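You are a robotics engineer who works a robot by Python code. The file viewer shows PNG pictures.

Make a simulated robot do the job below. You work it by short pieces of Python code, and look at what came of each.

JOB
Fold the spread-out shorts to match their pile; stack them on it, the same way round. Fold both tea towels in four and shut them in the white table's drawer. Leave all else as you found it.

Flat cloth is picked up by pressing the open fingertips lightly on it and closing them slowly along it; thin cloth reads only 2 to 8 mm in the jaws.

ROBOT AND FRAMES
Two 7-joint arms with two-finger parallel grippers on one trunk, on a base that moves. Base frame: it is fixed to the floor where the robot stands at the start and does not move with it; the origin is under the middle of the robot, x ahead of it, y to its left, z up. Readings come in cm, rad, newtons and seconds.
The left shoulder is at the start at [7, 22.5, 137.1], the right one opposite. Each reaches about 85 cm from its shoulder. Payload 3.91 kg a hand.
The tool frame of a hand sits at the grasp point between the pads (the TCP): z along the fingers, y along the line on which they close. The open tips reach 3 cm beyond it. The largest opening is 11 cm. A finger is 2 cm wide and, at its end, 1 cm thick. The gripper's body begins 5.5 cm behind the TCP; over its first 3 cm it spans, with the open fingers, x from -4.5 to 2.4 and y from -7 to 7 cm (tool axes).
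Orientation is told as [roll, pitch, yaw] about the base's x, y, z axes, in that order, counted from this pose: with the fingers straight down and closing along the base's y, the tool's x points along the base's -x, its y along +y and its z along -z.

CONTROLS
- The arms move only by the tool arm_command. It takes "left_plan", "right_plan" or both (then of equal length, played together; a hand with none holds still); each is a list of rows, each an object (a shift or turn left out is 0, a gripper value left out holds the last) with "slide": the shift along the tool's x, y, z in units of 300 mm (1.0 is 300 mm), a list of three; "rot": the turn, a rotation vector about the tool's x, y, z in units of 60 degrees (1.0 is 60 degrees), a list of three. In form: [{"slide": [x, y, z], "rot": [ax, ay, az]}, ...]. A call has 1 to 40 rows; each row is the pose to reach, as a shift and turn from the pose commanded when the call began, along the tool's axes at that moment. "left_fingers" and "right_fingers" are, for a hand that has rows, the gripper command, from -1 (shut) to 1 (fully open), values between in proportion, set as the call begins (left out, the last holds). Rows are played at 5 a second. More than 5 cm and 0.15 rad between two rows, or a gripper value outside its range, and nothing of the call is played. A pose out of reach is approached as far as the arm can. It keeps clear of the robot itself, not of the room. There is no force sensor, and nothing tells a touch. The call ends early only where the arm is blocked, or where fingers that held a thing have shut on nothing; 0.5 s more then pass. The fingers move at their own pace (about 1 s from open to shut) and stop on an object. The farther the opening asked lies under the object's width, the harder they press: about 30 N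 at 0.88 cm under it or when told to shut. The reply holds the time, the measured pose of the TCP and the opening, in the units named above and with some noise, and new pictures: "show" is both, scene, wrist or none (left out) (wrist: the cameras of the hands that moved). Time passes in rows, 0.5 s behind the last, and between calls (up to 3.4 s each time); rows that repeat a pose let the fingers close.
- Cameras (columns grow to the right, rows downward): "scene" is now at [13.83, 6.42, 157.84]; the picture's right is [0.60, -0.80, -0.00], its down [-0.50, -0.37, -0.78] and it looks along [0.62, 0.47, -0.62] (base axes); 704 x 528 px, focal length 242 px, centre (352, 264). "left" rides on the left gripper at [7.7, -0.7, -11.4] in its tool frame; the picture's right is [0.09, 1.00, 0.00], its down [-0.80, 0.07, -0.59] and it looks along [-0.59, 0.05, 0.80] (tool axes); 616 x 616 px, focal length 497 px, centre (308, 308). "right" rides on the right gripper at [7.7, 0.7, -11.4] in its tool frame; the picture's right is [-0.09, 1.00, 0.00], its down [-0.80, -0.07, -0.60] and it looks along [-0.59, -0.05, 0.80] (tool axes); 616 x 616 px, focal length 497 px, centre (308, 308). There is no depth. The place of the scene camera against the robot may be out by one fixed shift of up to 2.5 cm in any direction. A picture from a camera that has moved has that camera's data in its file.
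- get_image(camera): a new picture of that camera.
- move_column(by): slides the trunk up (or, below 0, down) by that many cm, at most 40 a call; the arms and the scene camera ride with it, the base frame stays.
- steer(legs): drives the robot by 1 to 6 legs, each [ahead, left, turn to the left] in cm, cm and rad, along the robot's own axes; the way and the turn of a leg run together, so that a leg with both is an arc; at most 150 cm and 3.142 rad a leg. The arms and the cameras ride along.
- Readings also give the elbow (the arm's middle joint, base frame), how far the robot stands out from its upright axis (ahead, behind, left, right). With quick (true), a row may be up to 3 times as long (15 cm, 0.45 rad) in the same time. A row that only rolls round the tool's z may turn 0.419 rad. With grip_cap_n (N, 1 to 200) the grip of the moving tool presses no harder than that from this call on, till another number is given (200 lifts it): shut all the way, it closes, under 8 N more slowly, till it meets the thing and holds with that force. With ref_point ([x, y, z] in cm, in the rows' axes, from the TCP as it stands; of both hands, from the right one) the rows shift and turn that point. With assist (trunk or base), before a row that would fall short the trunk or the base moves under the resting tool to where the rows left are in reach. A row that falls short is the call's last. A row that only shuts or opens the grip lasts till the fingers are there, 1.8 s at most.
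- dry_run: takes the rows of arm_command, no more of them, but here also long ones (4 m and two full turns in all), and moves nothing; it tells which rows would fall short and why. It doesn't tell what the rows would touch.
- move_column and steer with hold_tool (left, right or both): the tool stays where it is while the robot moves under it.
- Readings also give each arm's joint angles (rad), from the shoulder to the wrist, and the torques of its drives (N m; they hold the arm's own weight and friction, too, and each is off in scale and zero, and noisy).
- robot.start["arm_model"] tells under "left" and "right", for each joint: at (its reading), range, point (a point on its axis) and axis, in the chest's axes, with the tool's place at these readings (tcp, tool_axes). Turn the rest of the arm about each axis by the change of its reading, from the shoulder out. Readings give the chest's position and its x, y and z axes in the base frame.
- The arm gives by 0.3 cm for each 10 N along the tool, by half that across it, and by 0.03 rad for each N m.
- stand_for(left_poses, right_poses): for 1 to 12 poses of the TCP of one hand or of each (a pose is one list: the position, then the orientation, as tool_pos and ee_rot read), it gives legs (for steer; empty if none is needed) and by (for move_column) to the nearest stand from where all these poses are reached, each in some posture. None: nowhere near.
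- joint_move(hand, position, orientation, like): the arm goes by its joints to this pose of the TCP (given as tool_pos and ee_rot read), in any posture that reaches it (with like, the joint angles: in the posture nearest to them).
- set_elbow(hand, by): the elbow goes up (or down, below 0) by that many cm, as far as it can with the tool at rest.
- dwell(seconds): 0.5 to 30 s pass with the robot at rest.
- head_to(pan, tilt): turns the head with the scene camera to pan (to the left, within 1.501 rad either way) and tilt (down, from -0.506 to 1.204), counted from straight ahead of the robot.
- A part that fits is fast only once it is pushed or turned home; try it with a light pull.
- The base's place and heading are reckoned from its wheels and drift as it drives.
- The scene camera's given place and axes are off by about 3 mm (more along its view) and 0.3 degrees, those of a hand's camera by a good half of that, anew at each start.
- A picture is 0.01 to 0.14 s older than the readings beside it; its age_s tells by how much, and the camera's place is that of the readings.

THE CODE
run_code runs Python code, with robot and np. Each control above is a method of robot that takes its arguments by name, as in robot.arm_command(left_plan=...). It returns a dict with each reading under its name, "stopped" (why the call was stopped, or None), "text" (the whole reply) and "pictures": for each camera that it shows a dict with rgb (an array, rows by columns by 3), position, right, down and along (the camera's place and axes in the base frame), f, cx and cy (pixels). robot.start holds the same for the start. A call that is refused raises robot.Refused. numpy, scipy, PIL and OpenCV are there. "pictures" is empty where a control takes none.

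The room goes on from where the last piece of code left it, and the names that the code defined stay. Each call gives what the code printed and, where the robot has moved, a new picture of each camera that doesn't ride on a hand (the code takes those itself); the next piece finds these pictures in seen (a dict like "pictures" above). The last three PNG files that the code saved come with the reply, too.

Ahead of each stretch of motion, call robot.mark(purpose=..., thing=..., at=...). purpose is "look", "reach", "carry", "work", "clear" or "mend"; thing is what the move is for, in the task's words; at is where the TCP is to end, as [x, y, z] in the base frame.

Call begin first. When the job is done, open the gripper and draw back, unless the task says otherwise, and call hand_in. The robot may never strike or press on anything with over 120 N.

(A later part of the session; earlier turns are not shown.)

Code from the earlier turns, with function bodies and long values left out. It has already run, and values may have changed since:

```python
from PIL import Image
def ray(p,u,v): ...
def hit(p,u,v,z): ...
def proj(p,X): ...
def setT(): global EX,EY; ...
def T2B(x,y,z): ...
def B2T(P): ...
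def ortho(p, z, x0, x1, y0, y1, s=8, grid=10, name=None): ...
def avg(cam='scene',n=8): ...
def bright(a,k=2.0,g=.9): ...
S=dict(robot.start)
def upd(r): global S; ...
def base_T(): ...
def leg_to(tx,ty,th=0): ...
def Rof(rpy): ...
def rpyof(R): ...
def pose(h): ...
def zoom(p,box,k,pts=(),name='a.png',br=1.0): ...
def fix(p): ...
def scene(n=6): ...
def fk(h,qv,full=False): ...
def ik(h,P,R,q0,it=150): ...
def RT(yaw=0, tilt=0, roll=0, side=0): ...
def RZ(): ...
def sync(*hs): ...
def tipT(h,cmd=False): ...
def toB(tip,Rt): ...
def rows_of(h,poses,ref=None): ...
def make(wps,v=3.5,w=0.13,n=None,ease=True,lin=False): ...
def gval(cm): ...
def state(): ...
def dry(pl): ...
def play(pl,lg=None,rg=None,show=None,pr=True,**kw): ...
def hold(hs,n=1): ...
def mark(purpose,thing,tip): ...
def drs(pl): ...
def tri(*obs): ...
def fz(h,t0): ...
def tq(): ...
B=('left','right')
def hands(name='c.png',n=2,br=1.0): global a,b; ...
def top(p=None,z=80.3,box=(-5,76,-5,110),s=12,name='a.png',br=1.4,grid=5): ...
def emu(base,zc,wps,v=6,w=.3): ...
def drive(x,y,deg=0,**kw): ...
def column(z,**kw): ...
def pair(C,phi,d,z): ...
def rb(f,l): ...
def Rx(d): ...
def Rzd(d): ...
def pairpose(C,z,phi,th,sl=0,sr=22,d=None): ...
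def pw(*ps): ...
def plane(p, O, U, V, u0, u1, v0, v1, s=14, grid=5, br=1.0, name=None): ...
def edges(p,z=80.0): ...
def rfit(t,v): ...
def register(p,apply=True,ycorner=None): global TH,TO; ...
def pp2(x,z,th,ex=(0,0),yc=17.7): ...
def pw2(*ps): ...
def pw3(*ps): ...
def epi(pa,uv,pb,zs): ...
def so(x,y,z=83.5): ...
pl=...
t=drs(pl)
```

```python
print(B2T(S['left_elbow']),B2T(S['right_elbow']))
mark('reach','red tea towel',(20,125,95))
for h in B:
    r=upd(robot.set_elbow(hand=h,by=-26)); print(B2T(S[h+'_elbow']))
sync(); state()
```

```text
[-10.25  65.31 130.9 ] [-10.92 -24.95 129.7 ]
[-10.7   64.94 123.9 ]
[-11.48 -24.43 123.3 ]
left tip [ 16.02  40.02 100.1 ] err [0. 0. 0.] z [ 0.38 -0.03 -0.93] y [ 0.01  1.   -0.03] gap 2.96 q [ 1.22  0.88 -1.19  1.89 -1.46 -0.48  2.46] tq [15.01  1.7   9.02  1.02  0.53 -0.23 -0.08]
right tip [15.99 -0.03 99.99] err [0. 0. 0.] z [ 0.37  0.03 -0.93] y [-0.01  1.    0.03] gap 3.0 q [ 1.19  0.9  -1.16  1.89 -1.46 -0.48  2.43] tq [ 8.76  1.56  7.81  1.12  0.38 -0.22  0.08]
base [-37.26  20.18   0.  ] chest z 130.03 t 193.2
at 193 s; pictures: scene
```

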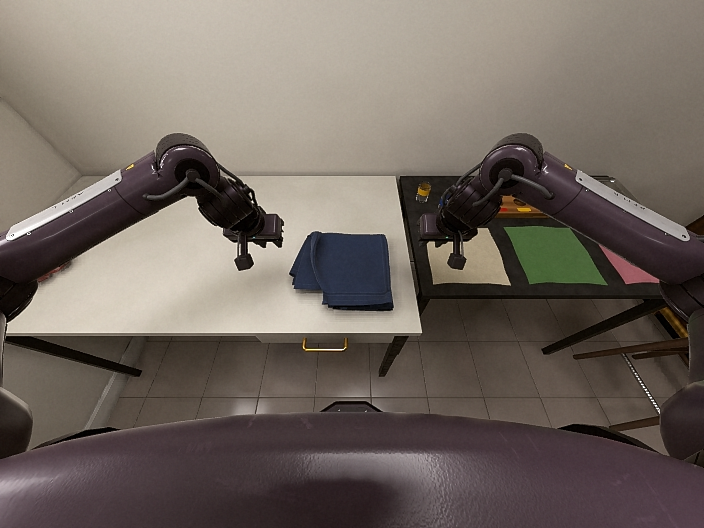

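```python
def jmove(h,tip,Rt,like=None):
    P,R=toB(tip,Rt); kw={} if like is None else {'like':[float(x) for x in like]}
    r=upd(robot.joint_move(hand=h,position=P.tolist(),orientation=rpyof(R).tolist(),**kw)); sync(h); return r
QN=[0.1,0.15,-0.1,1.9,0,-1.45,0]
jmove('left',(14,44,96),RT(0,28),QN); jmove('right',(10,-3,96),RT(0,34),QN); state()
print(S['stands out'])
```

```text
left tip [14.02 43.99 96.05] err [0.01 0.07 0.04] z [ 0.47 -0.   -0.88] y [ 0.  1. -0.] gap 2.96 q [-0.02 -0.01  0.02  2.1   0.07 -1.58 -0.09] tq [ 8.37  0.31  0.06  7.41 -0.08  0.62 -0.1 ]
right tip [10.05 -3.   96.03] err [0. 0. 0.] z [ 0.56 -0.   -0.83] y [0. 1. 0.] gap 3.0 q [-0.25 -0.06  0.05  2.27 -0.03 -1.42 -0.04] tq [ 2.46  0.06 -0.12  7.73 -0.08  0.42  0.  ]
base [-37.26  20.18   0.  ] chest z 130.04 t 200.6
[52.0, 26.0, 29.0, 29.0]
at 201 s; pictures: scene
```

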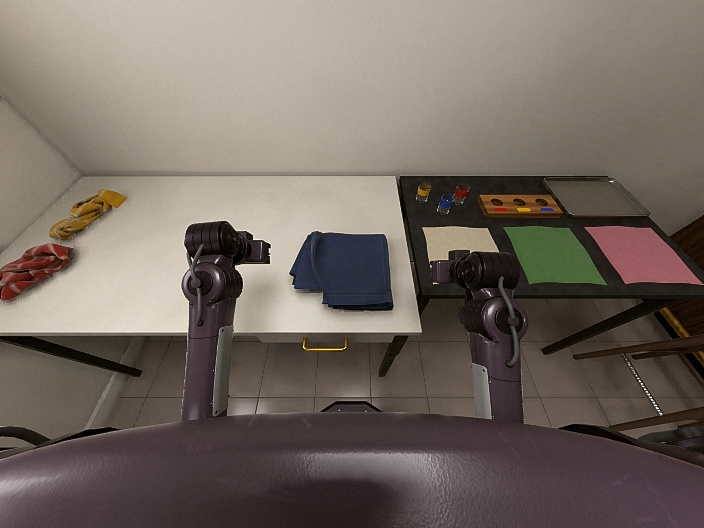

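```python
drive(-44,103,0); state()
def edgeL(p):
    s=8; o=ortho(p,80,-6,80,135,155,s=s,grid=0).astype(float).mean(2); return o
p=scene(12); register(p,False)
a=avg('left',6); Image.fromarray(a['rgb'][:380][::-1,::-1]).resize((1232,760),Image.LANCZOS).save('b.png')
q=dict(p); q['rgb']=bright(q['rgb'],1.5); _=ortho(q,80,-5,80,60,155,s=14,grid=5,name='a.png')
```

```text
left tip [  7.87 126.25  96.06] err [0. 0. 0.] z [ 0.47 -0.01 -0.88] y [ 0.02  1.   -0.  ] gap 2.96 q [-0.02 -0.01  0.02  2.1   0.07 -1.58 -0.09] tq [ 8.37  0.58 -0.27  7.61 -0.03  0.61  0.  ]
right tip [ 3.12 79.34 95.99] err [0. 0. 0.] z [ 0.56 -0.01 -0.83] y [0.02 1.   0.  ] gap 3.0 q [-0.25 -0.05  0.05  2.27 -0.03 -1.42 -0.04] tq [ 2.32 -0.39 -0.3   7.99 -0.08  0.47 -0.02]
base [-44.21 103.77  -0.02] chest z 130.04 t 205.4
front x0 -1.48 rot -0.97 deg n 39; right edge y0 -0.13 n 20
at 205 s; pictures: scene, b.png, a.png
```

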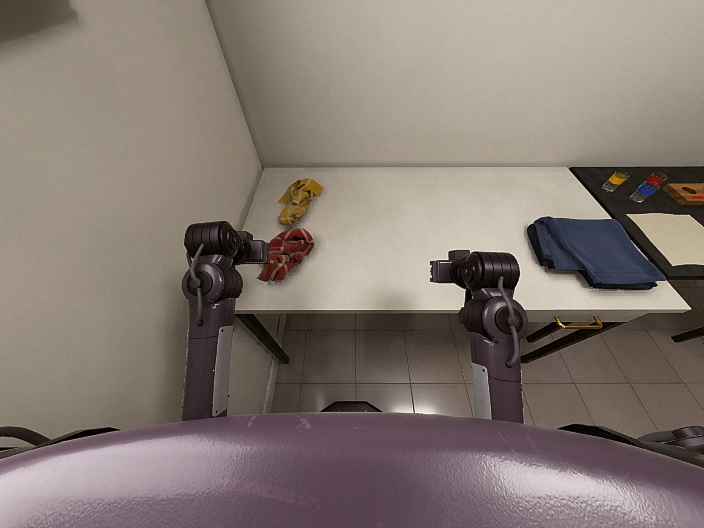

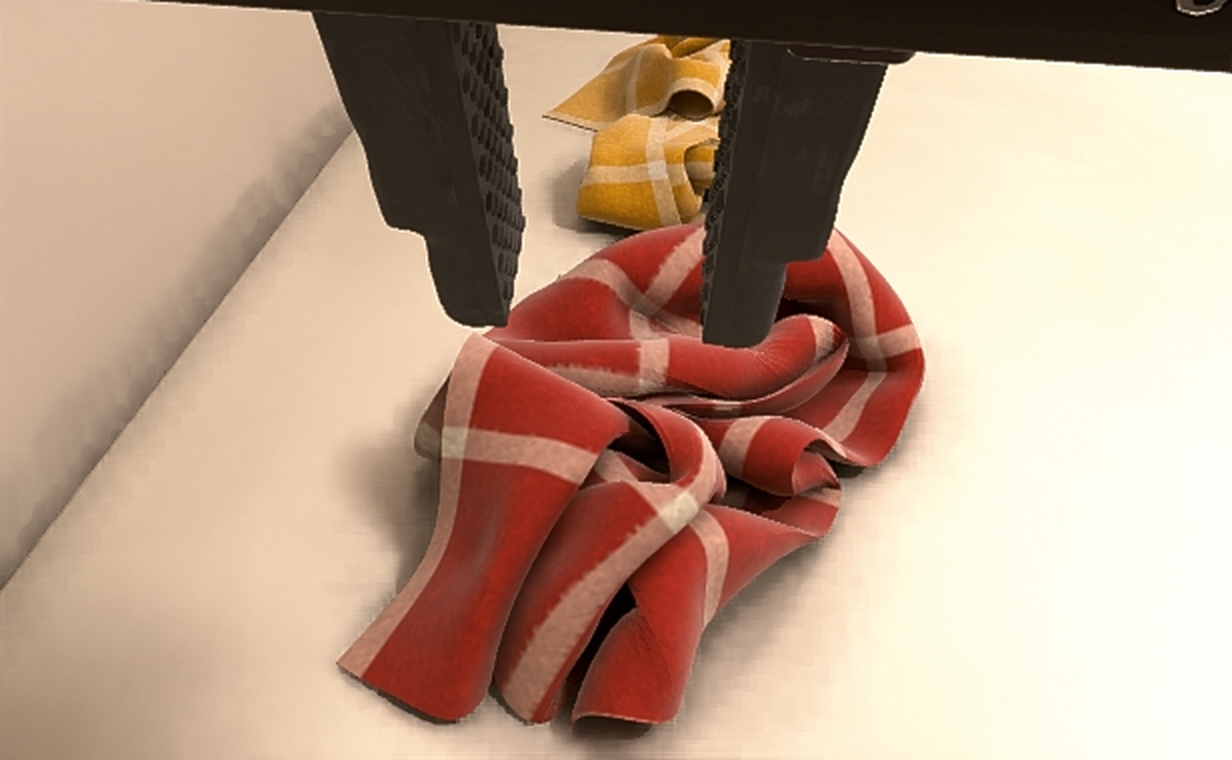

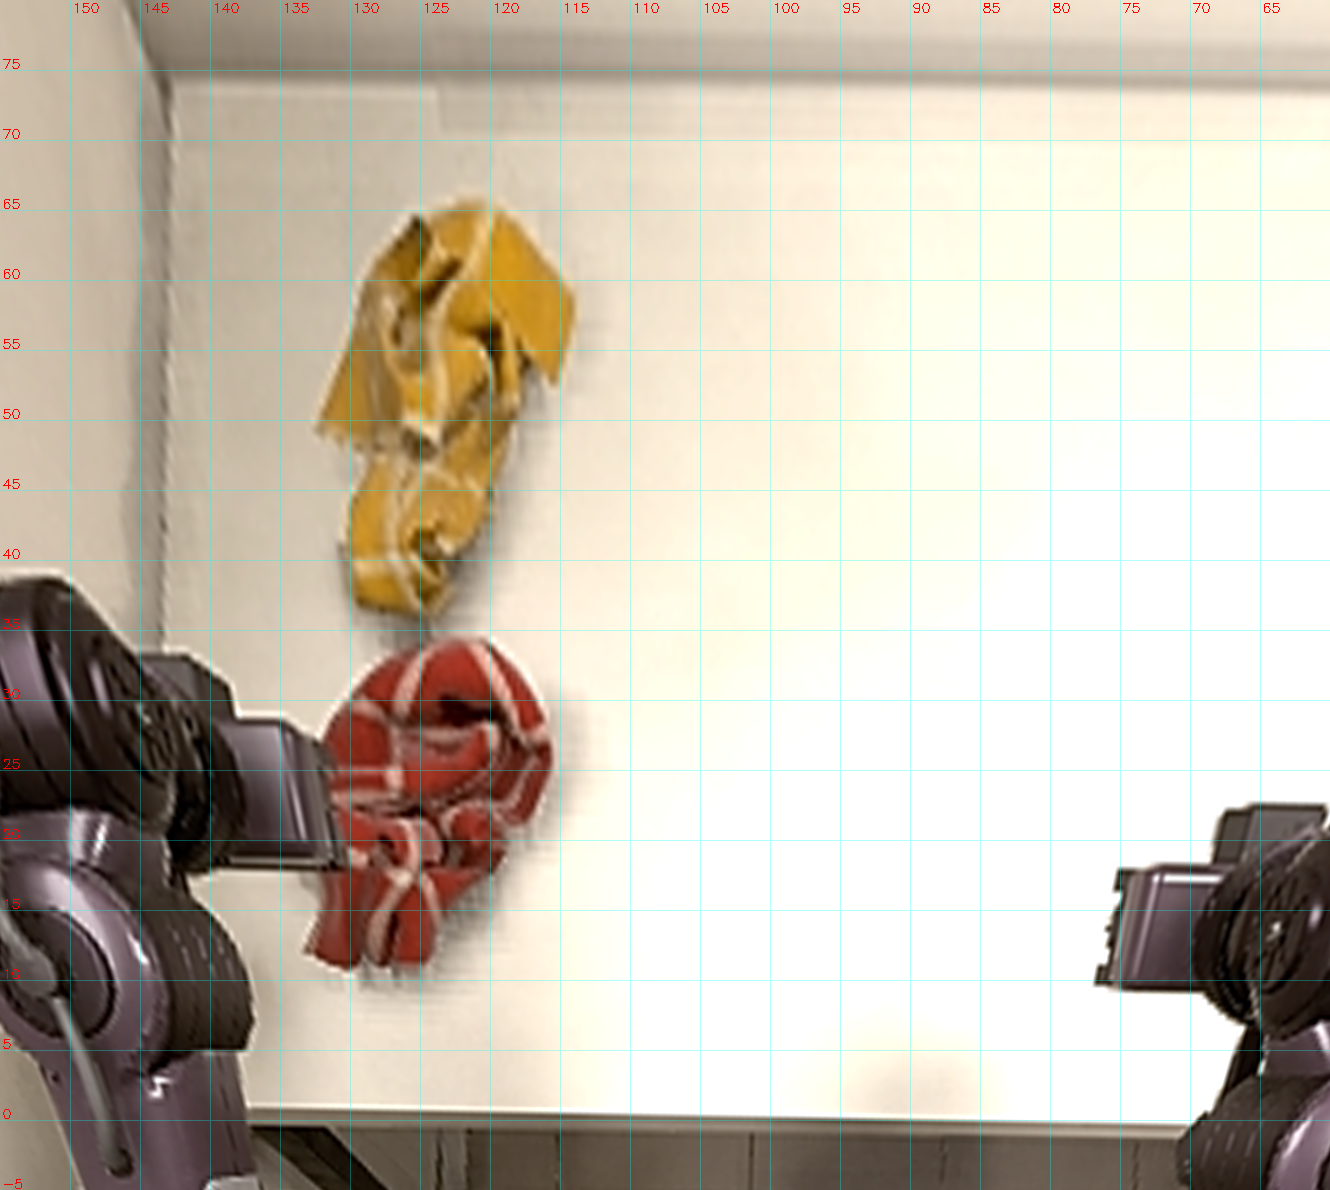

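```python
register(p)
def un(u,v,k=2,H=380): return 616-u/k, H-v/k   # from the turned, enlarged hand picture to true pixels
a1=a
_=zoom(p,(245,220,325,295),14,name='a.png',br=1.6)
print(tri((a,*un(338,663)),(p,258,278.5)))
for z in(80,81,82): print(B2T(hit(a,*un(338,663),z)),B2T(hit(a,*un(460,720),z)),B2T(hit(a,*un(430,570),z)))
pl=make({'left':[((11.5,131.5,88),RT(22,10))]},v=2.5); t=drs(pl); print(t)
if t.startswith('every'):
    mark('reach','corner of the red tea towel',(11.5,132,80.2))
    play(pl,lg=4)
def hv(h,name='b.png',br=1.0,k=2,H=380,n=5):
    q=avg(h,n); im=q['rgb'][:H][::-1,::-1]
    Image.fromarray(bright(im,br) if br!=1 else np.ascontiguousarray(im)).resize((616*k,H*k),Image.LANCZOS).save(name); return q
a=hv('left')
```

```text
front x0 -1.48 rot -0.97 deg n 39; right edge y0 -0.13 n 20
(array([ 13.2 , 134.6 ,  77.38]), [array([-1.5, -5.9]), array([-0.5, -0.9])])
[ 11.69 133.98  80.  ] [ 10.42 130.27  80.  ] [ 15.07 132.23  80.  ]
[ 10.97 133.66  81.  ] [  9.75 130.1   81.  ] [ 14.21 131.98  81.  ]
[ 10.26 133.34  82.  ] [  9.08 129.93  82.  ] [ 13.36 131.73  82.  ]
every row is in reach
left tip [ 11.5  131.56  87.97] err [ 0.    0.06 -0.03] z [ 0.16  0.07 -0.98] y [-0.38  0.93  0.  ] gap 3.96 q [ 0.27  0.09  0.    1.58  0.21 -1.69  0.17] tq [12.66  1.68  1.05  7.95  0.07  0.2  -0.06]
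right tip [ 3.24 79.67 96.03] err [-0.02  0.13  0.04] z [ 0.56  0.   -0.83] y [0. 1. 0.] gap 3.0 q [-0.25 -0.06  0.05  2.27 -0.03 -1.42 -0.04] tq [ 2.2   0.17 -0.27  7.97 -0.02  0.48  0.03]
base [-44.48 103.18  -0.  ] chest z 130.04 t 207.4
at 207 s; pictures: scene, a.png, b.png
```

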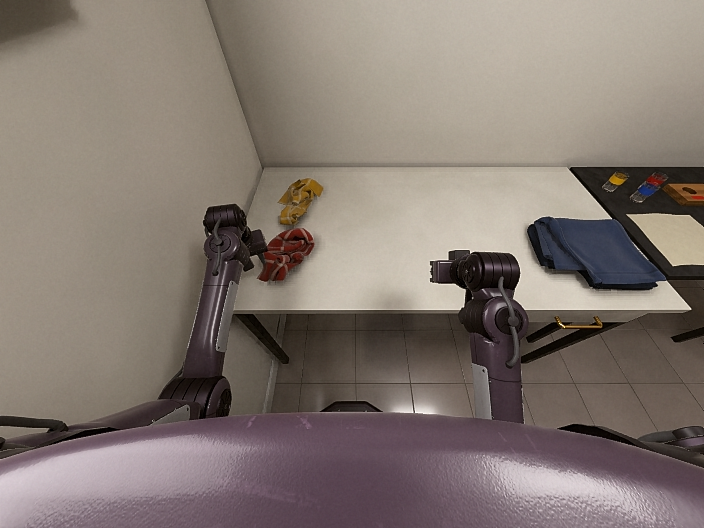

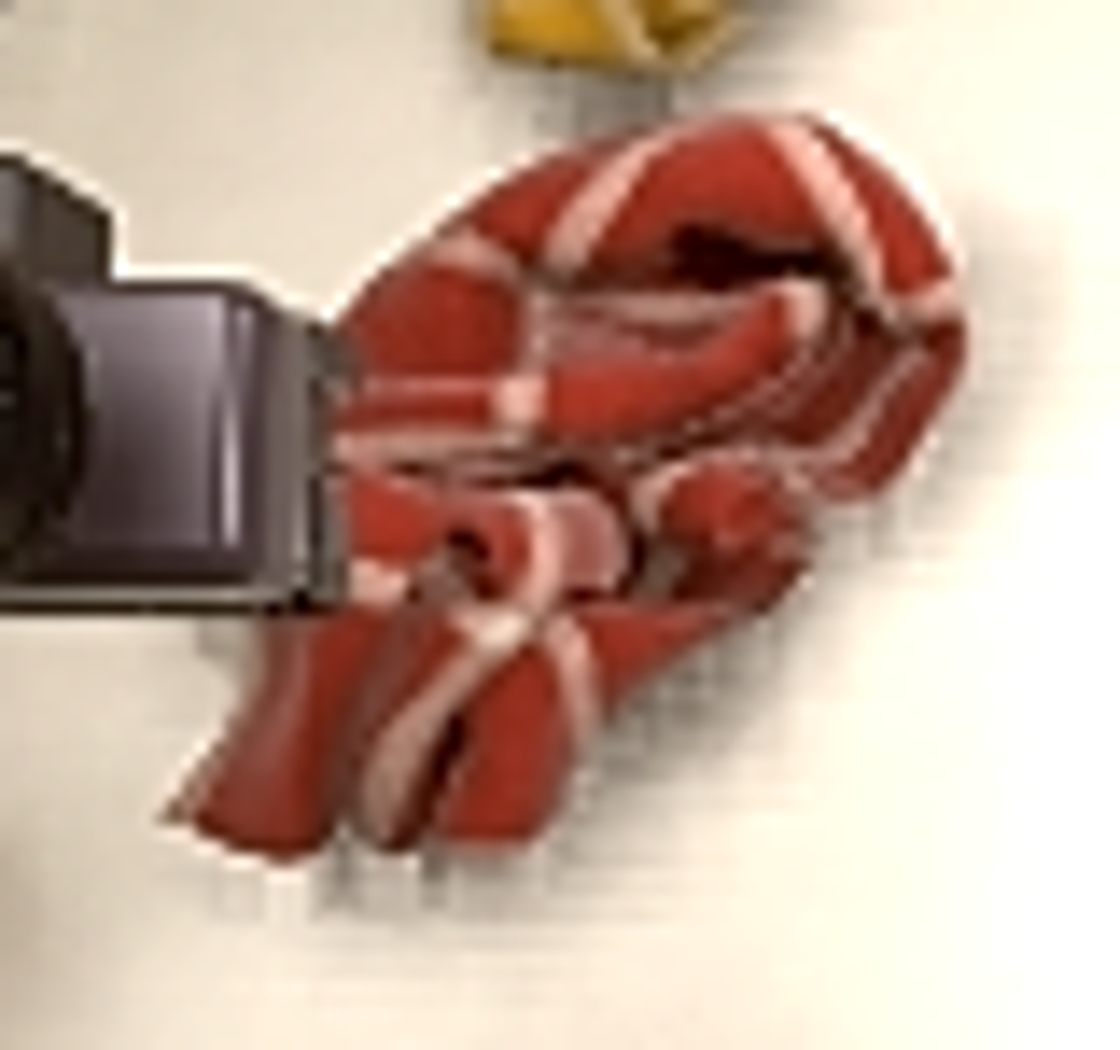

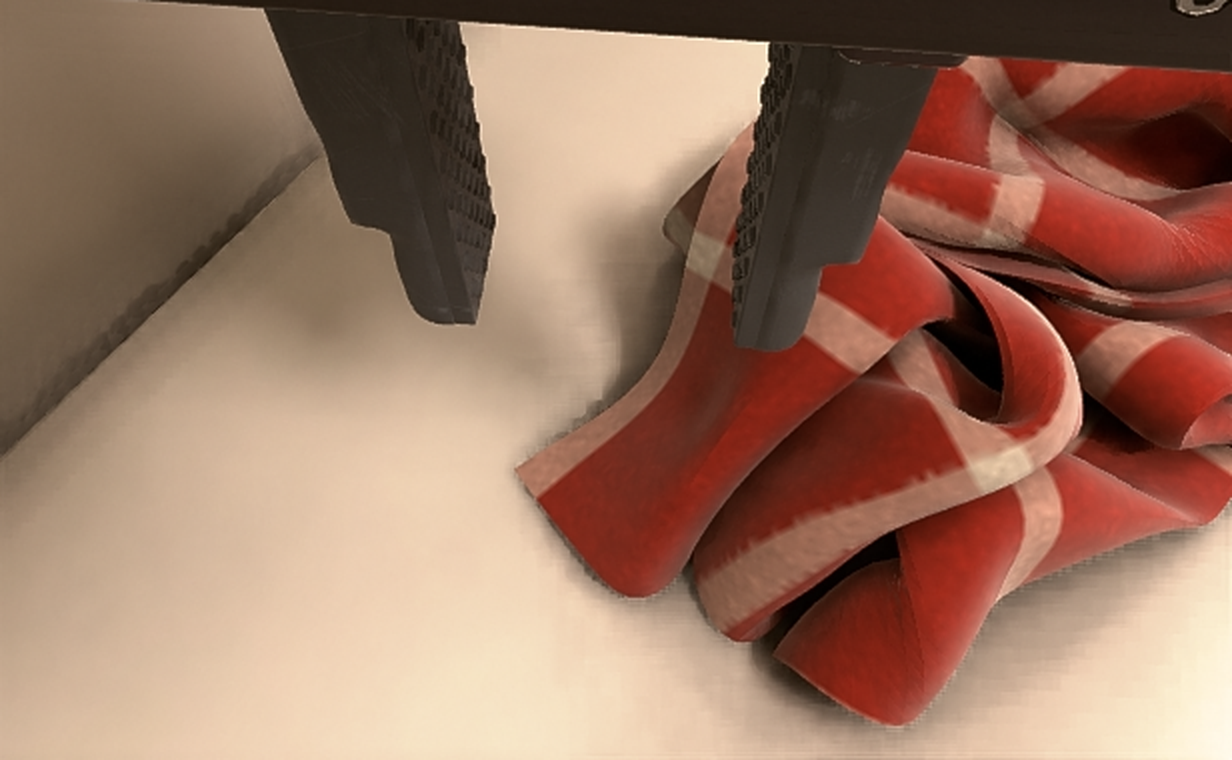

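```python
c,e=tri((a1,*un(338,663)),(a,*un(515,470))); print(c,e)
print(tri((a1,*un(460,720)),(a,*un(640,598))),tri((a1,*un(453,443)),(a,*un(706,256))),tri((a1,*un(575,718)),(a,*un(775,655))))
_=ortho(a,80.4,4,24,118,140,s=45,grid=1,name='a.png')
```

```text
[ 11.1  133.74  80.83] [array([0.4, 0.2]), array([-0.5, -0.4])]
(array([  9.96, 130.17,  80.68]), [array([0.2, 0. ]), array([-0.3, -0.2])]) (array([ 15.25, 131.4 ,  84.98]), [array([-0.3, -0.1]), array([0.3, 0.2])]) (array([ 10.07, 127.3 ,  81.04]), [array([ 1.9, -0.1]), array([-2.7, -0.9])])
at 207 s; pictures: a.png
```

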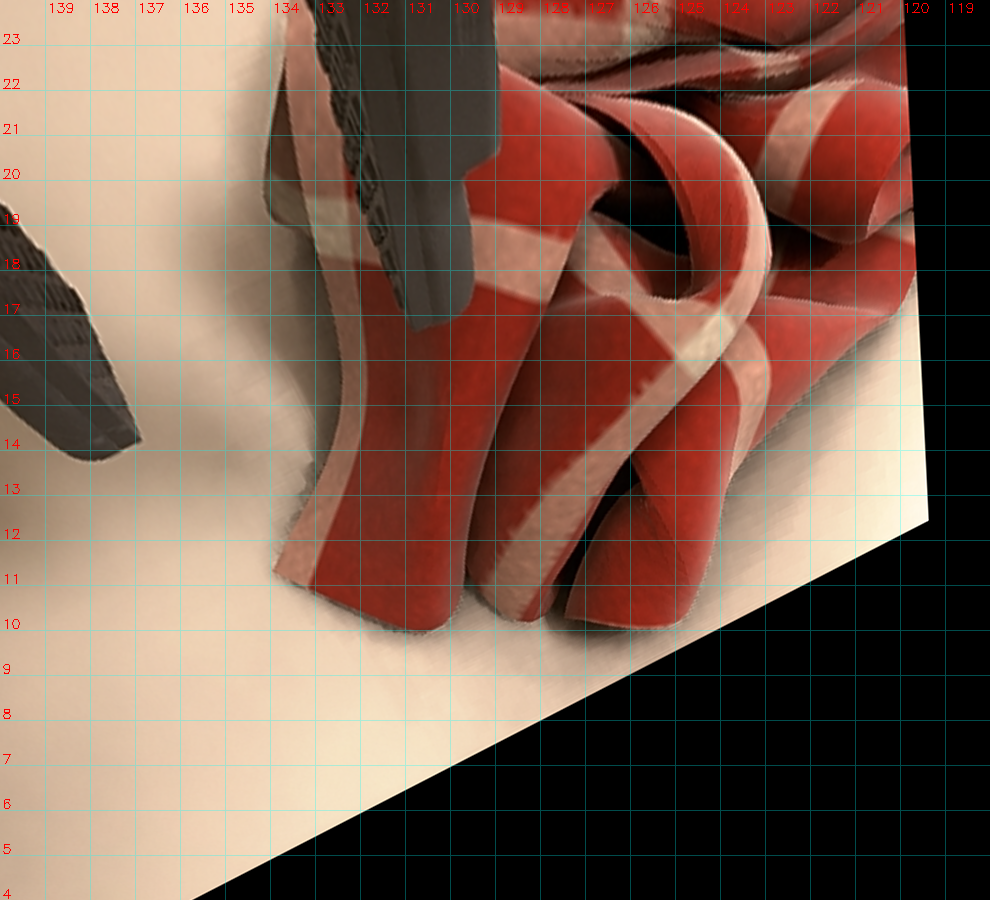

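```python
def press(tg,zc,pre=1.6,v=2.2,**kw):
    """tg: {hand:(x,y,R)}; zc: commanded tip height per hand"""
    pl=make({h:[((x,y,zc[h]+pre),R)] for h,(x,y,R) in tg.items()},v=v); t=drs(pl)
    if not t.startswith('every'): print(t); return False
    play(pl,pr=False,**kw); T0=tq()
    play(make({h:[((x,y,zc[h]),R)] for h,(x,y,R) in tg.items()},v=.9))
    print([(h,round(fz(h,T0[h]),1)) for h in tg]); return True
def shut(hs,slow=True):
    k={('lg' if h=='left' else 'rg'):0 for h in hs}
    if slow: play(hold(hs,1),grip_cap_n=7.5,pr=False,**k); print([S[h+'_finger_gap'] for h in hs])
    play(hold(hs,1),grip_cap_n=25,pr=False,**k); print([S[h+'_finger_gap'] for h in hs])
if press({'left':(11.9,132.8,RT(10,6))},{'left':79.95},lg=3.6):
    a=hv('left','a.png'); shut(['left']); a=hv('left','b.png')
```

```text
left tip [ 11.96 132.87  80.31] err [0.06 0.07 0.36] z [ 0.11  0.01 -0.99] y [-0.17  0.98 -0.  ] gap 3.56 q [ 0.31  0.04  0.14  1.32  0.07 -1.52 -0.04] tq [11.13  0.81  0.02  4.84 -0.14  0.25 -0.1 ]
right tip [ 3.17 79.64 96.04] err [-0.09  0.1   0.05] z [ 0.56  0.   -0.83] y [0. 1. 0.] gap 3.0 q [-0.25 -0.06  0.05  2.27 -0.03 -1.42 -0.04] tq [ 2.65  0.52 -0.26  7.72 -0.04  0.46  0.04]
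base [-44.48 103.18  -0.  ] chest z 130.06 t 209.8
[('left', 6.6)]
[0.0]
[0.0]
at 215 s; pictures: scene, a.png, b.png
```

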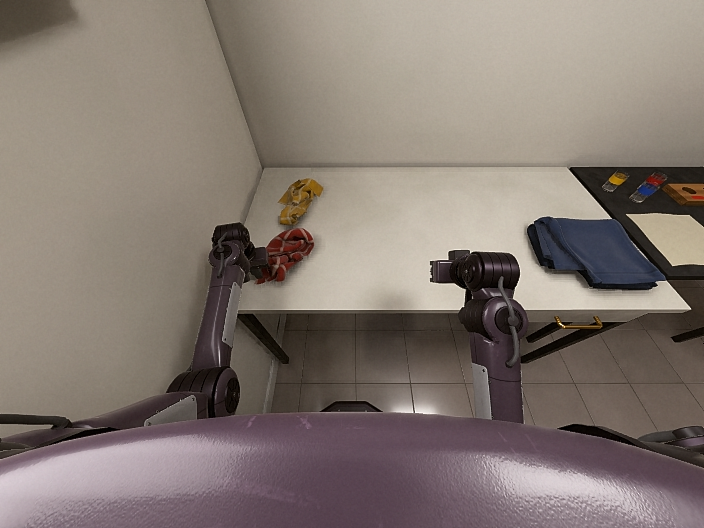

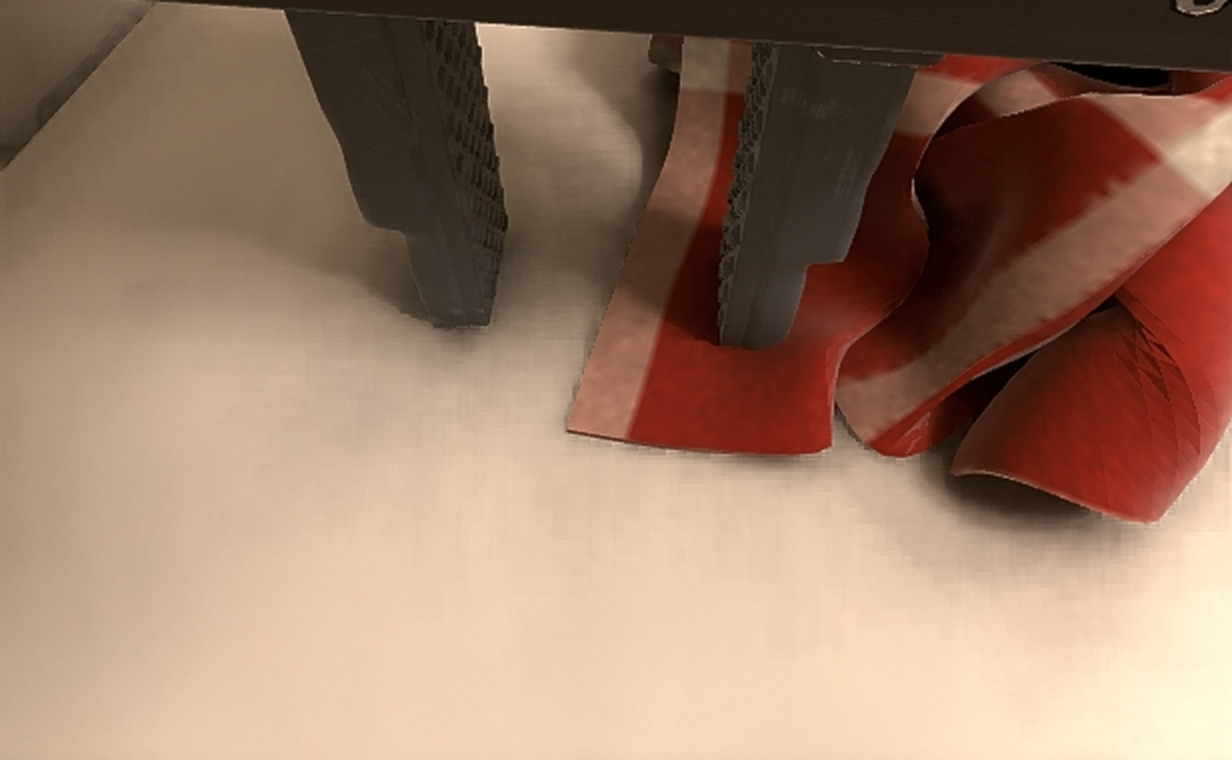

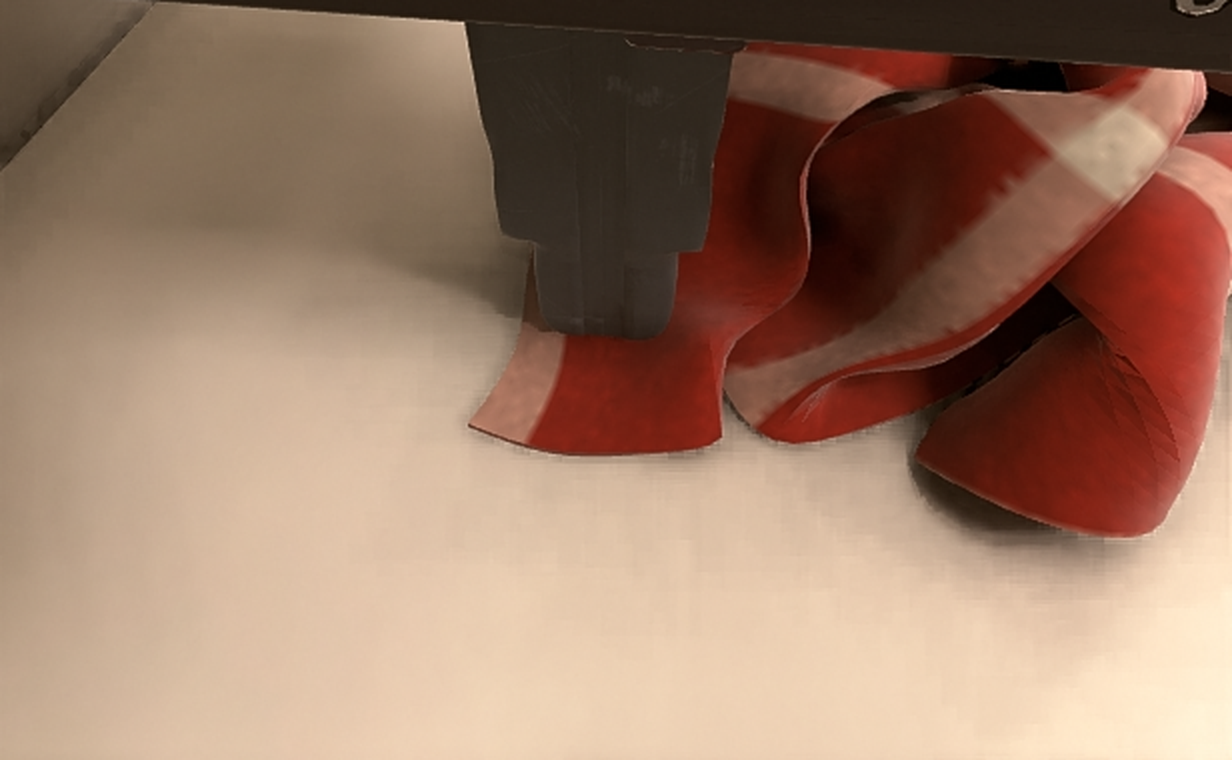

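```python
mark('mend','corner of the red tea towel',(8.5,133,80.2))
play(make({'left':[((7.5,132.8,80.1),None)]},v=1.2),pr=False)
pl=make({'left':[((7.8,132.8,84),RT(20,8)),((9,133,86),RT(0,8,80))]},v=2,w=.14); t=drs(pl); print(t)
if t.startswith('every'):
    play(pl,lg=4); a=hv('left'); _=ortho(a,80.3,0,20,122,142,s=45,grid=1,name='a.png')
```

```text
every row is in reach
left tip [  9.08 133.04  85.96] err [ 0.08  0.04 -0.04] z [ 0.14 -0.   -0.99] y [-0.97  0.18 -0.14] gap 4.0 q [ 0.24  0.07  0.02  1.57  0.63 -1.69  0.74] tq [12.03  2.47  0.21  7.45 -0.13  0.11 -0.1 ]
right tip [ 3.24 79.67 96.03] err [-0.01  0.13  0.04] z [ 0.56  0.   -0.83] y [0. 1. 0.] gap 3.0 q [-0.25 -0.06  0.05  2.27 -0.03 -1.42 -0.04] tq [ 2.29  0.02 -0.36  7.79 -0.03  0.47  0.02]
base [-44.48 103.18  -0.  ] chest z 130.04 t 219.5
at 219 s; pictures: scene, b.png, a.png
```

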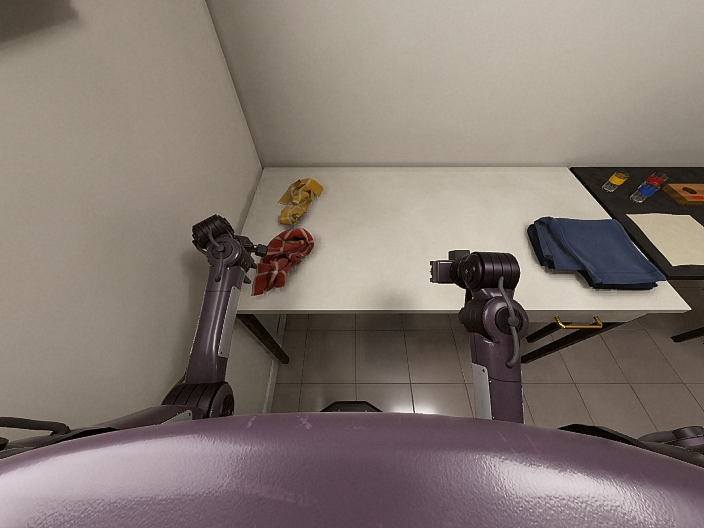

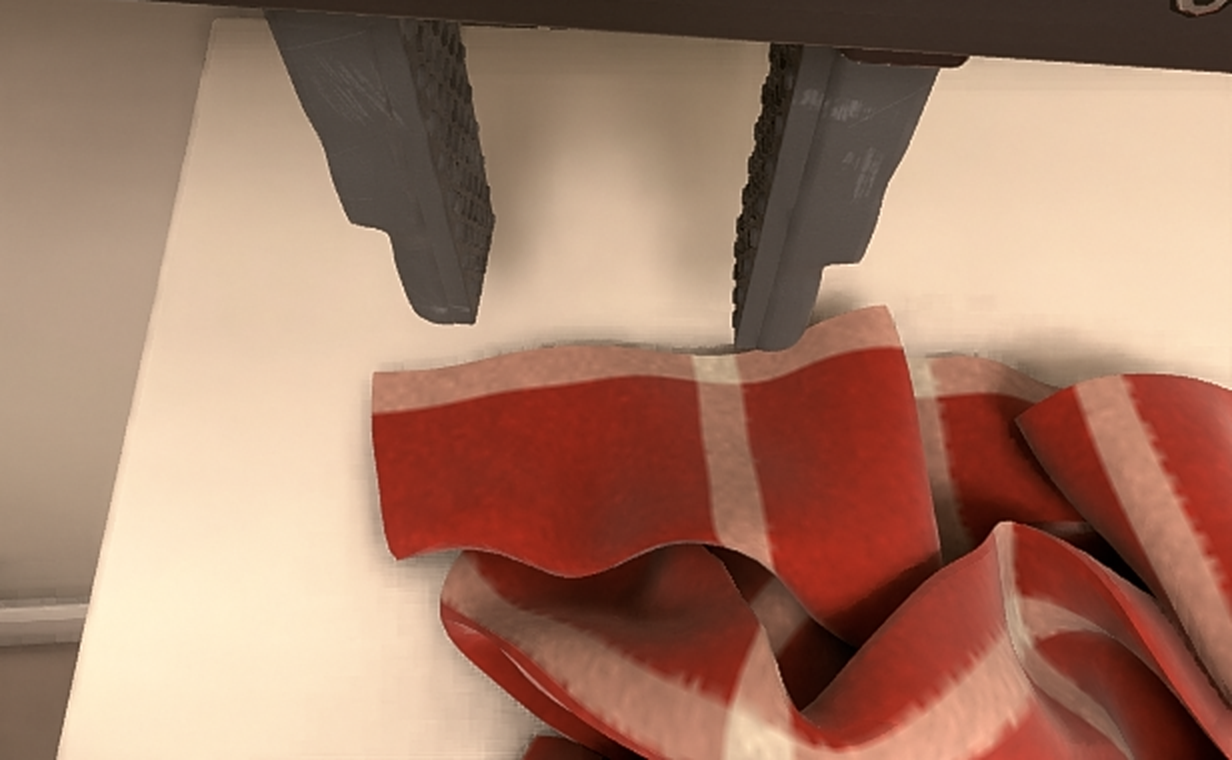

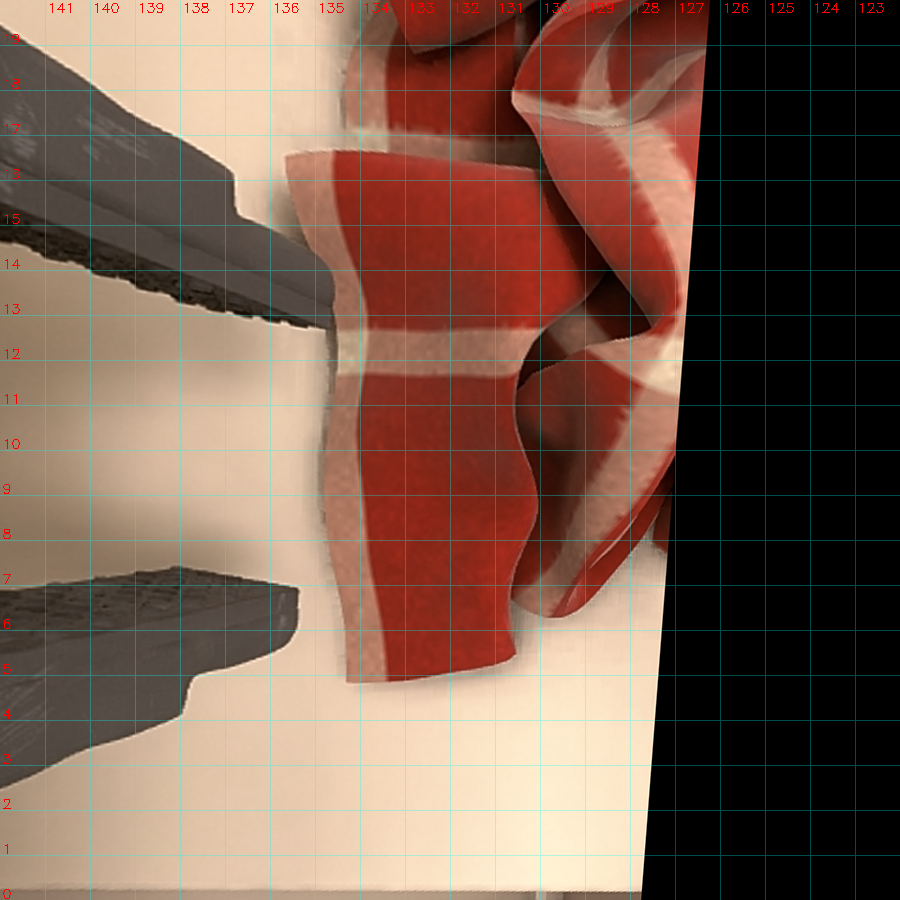

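```python
if press({'left':(7.8,133.2,RT(0,0,88))},{'left':79.9},lg=3.6):
    a=hv('left','a.png'); shut(['left']); a=hv('left','b.png')
```

```text
left tip [  7.92 133.27  80.36] err [0.12 0.07 0.46] z [ 0.01 -0.   -1.  ] y [-1.    0.03 -0.01] gap 3.56 q [ 0.29  0.05  0.03  1.35  0.66 -1.64  0.83] tq [ 9.02  0.43  0.11  3.69 -0.18  0.29 -0.13]
right tip [ 3.16 79.63 96.04] err [-0.09  0.09  0.05] z [ 0.56  0.   -0.83] y [0. 1. 0.] gap 3.0 q [-0.25 -0.06  0.05  2.27 -0.03 -1.42 -0.04] tq [ 2.45  0.57 -0.37  7.55 -0.04  0.49  0.05]
base [-44.48 103.18  -0.  ] chest z 130.06 t 221.3
[('left', 10.6)]
[0.4]
[0.24]
at 224 s; pictures: scene, a.png, b.png
```

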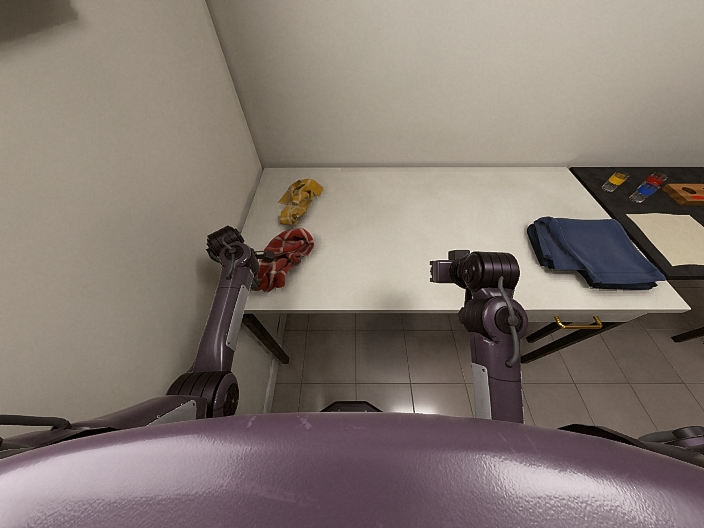

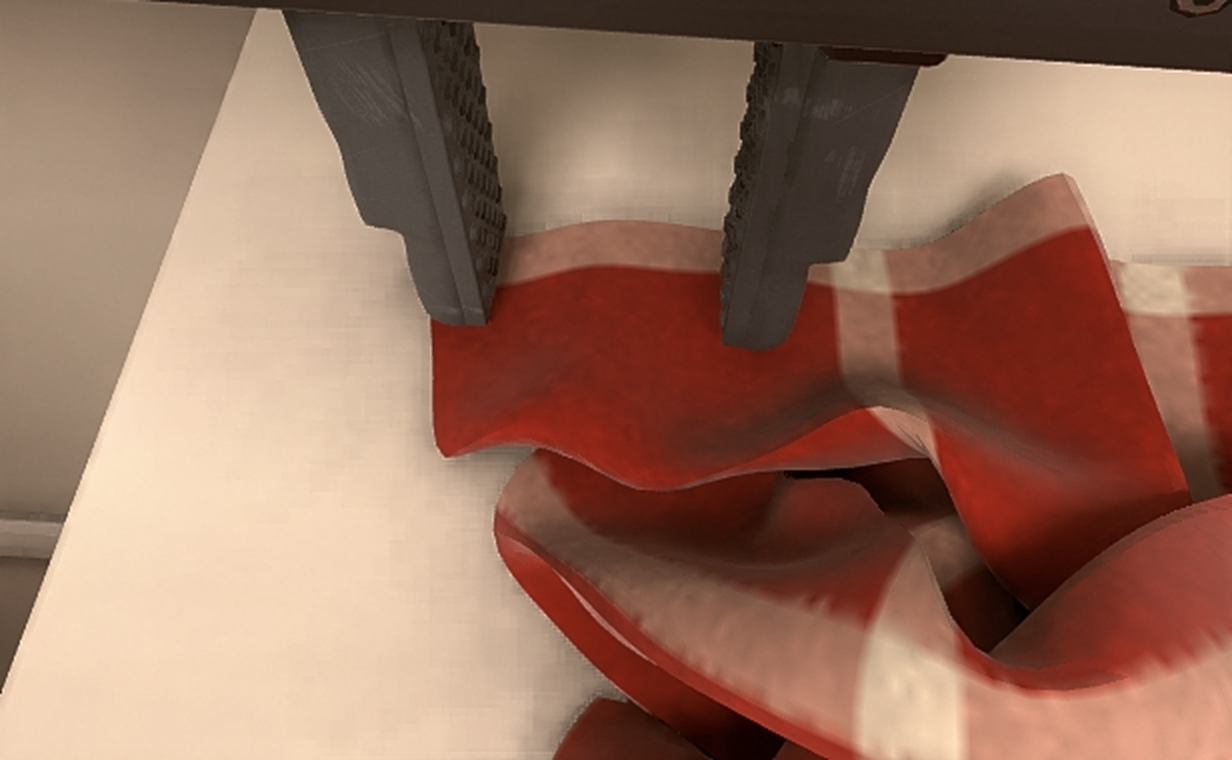

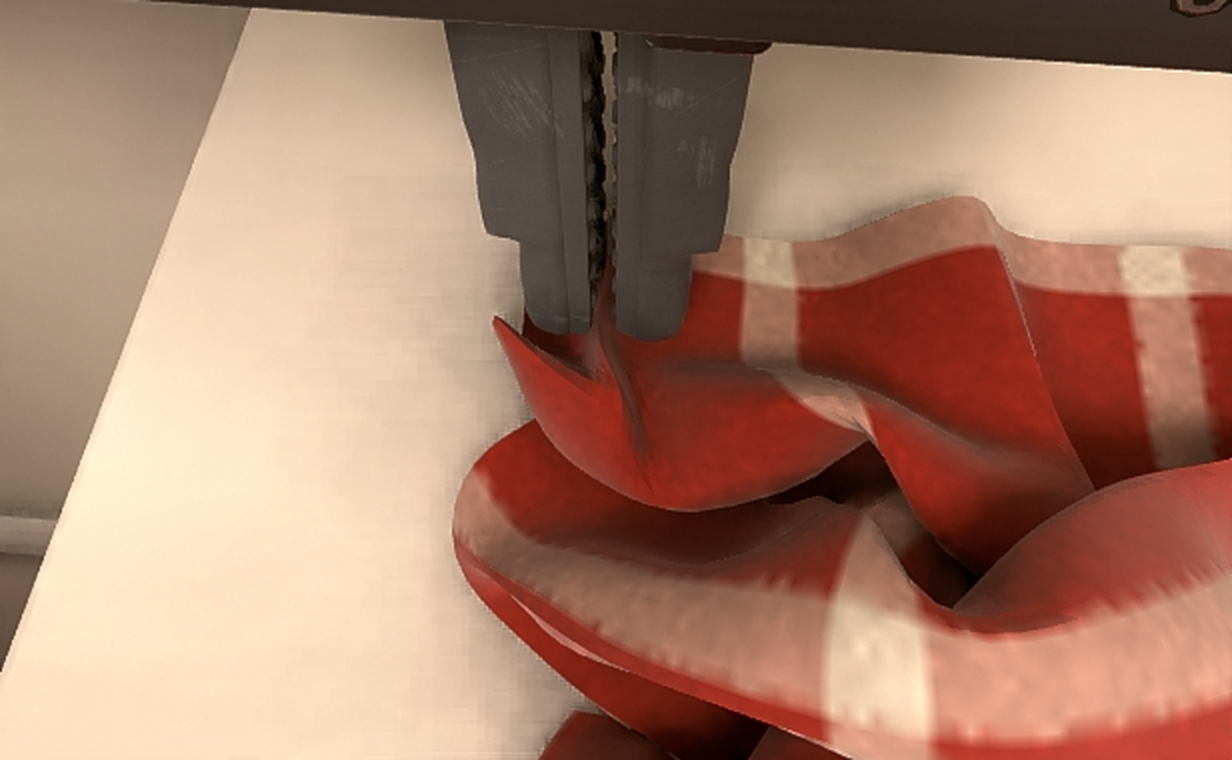

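```python
mark('carry','red tea towel, hang it by its corner',(14,92,142))
pl=make({'left':[((9,131,92),RT(0,18,88)),((12,122,110),RT(-8,50,88)),((14,108,128),RT(-20,78,88))],'right':[((3,79,97),None),((2,77,100),RT(8,45)),((0,75,103),RT(15,60))]},v=4); t=drs(pl); print(t)
if t.startswith('every'):
    play(pl); column(144); drive(-44,84,0); state()
    p=scene(8); register(p); _=zoom(p,(230,100,470,360),4,name='a.png',br=1.5); b=hv('right')
```

```text
left hand would fall short: row 12, 13, 14, 15, 16, 17 (row 12: the arm would meet the robot's body; short by 0.6 cm and 0.017 rad; another posture of the arm reaches the last pose; with assist the robot looks for a place from which the rows are in reach)
right hand would fall short: row 6, 7, 8, 9, 10, 11, 12, 13, 14, 15, 16, 1
at 224 s; pictures: scene
```

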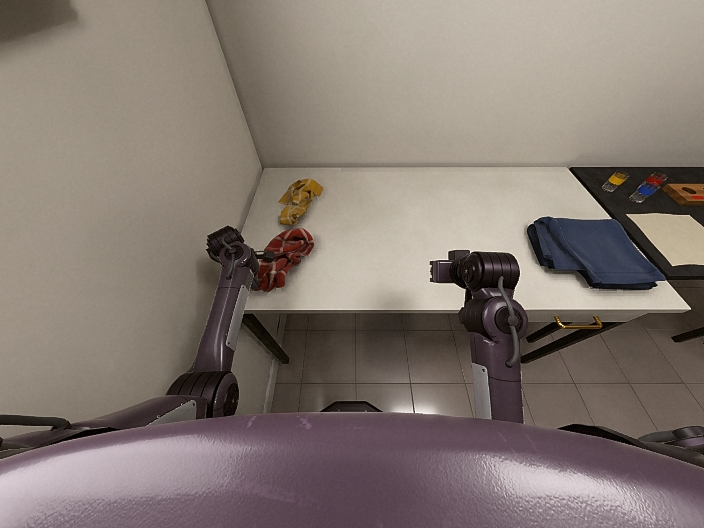

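```python
for w in ([((10,131,92),RT(0,18,88)),((16,125,110),RT(-8,50,88)),((22,116,128),RT(-15,78,88))],
          [((10,131,92),RT(0,18,88)),((16,127,110),RT(0,50,88)),((22,122,128),RT(-8,78,88))]):
    pl=make({'left':w},v=4); t=drs(pl); print(t)
    if t.startswith('every'): break
if t.startswith('every'):
    play(pl); column(144); drive(-50,80,0); state()
    p=scene(8); register(p); _=zoom(p,(200,100,440,360),4,name='a.png',br=1.5); b=hv('right')
```

```text
left hand would fall short: row 10, 11, 12, 13, 14, 15, 16, 17 (row 10: the arm would meet the robot's body; short by 1.9 cm and 0.052 rad; another posture of the arm reaches the last pose; with assist the robot looks for a place from which the rows are in reach)
every row is in reach
left tip [ 21.95 122.17 127.94] err [-0.05  0.17 -0.06] z [ 0.97 -0.14 -0.21] y [-0.2   0.06 -0.98] gap 0.22 q [ 0.49 -0.19  0.14  2.06 -0.33 -1.19  1.57] tq [14.46 -1.78 -1.87  5.62 -0.04  1.12 -0.11]
right tip [ 3.23 79.64 96.02] err [-0.02  0.1   0.03] z [ 0.56  0.   -0.83] y [0. 1. 0.] gap 3.0 q [-0.25 -0.06  0.05  2.27 -0.03 -1.42 -0.04] tq [ 2.42 -0.14 -0.4   7.86 -0.03  0.5   0.05]
base [-44.48 103.18  -0.  ] chest z 130.03 t 229.5
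left tip [ 16.47  98.52 141.94] err [0. 0. 0.] z [ 0.97 -0.14 -0.21] y [-0.2   0.07 -0.98] gap 0.22 q [ 0.48 -0.16  0.13  2.06 -0.36 -1.18  1.62] tq [14.49 -0.15 -1.33  5.45  0.21  1.35 -0.09]
right tip [ -2.36  56.06 109.94] err [0. 0. 0.] z [ 0.56 -0.   -0.83] y [0.01 1.   0.  ] gap 3.0 q [-0.25 -0.06  0.05  2.27 -0.01 -1.42 -0.07] tq [ 2.57 -0.21 -0.6   7.65 -0.11  0.46  0.03]
base [-49.4   79.84  -0.01] chest z 144.04 t 234.8
front x0 -0.45 rot -0.21 deg n 30; right edge y0 -0.38 n 20
at 235 s; pictures: scene, a.png, b.png
```

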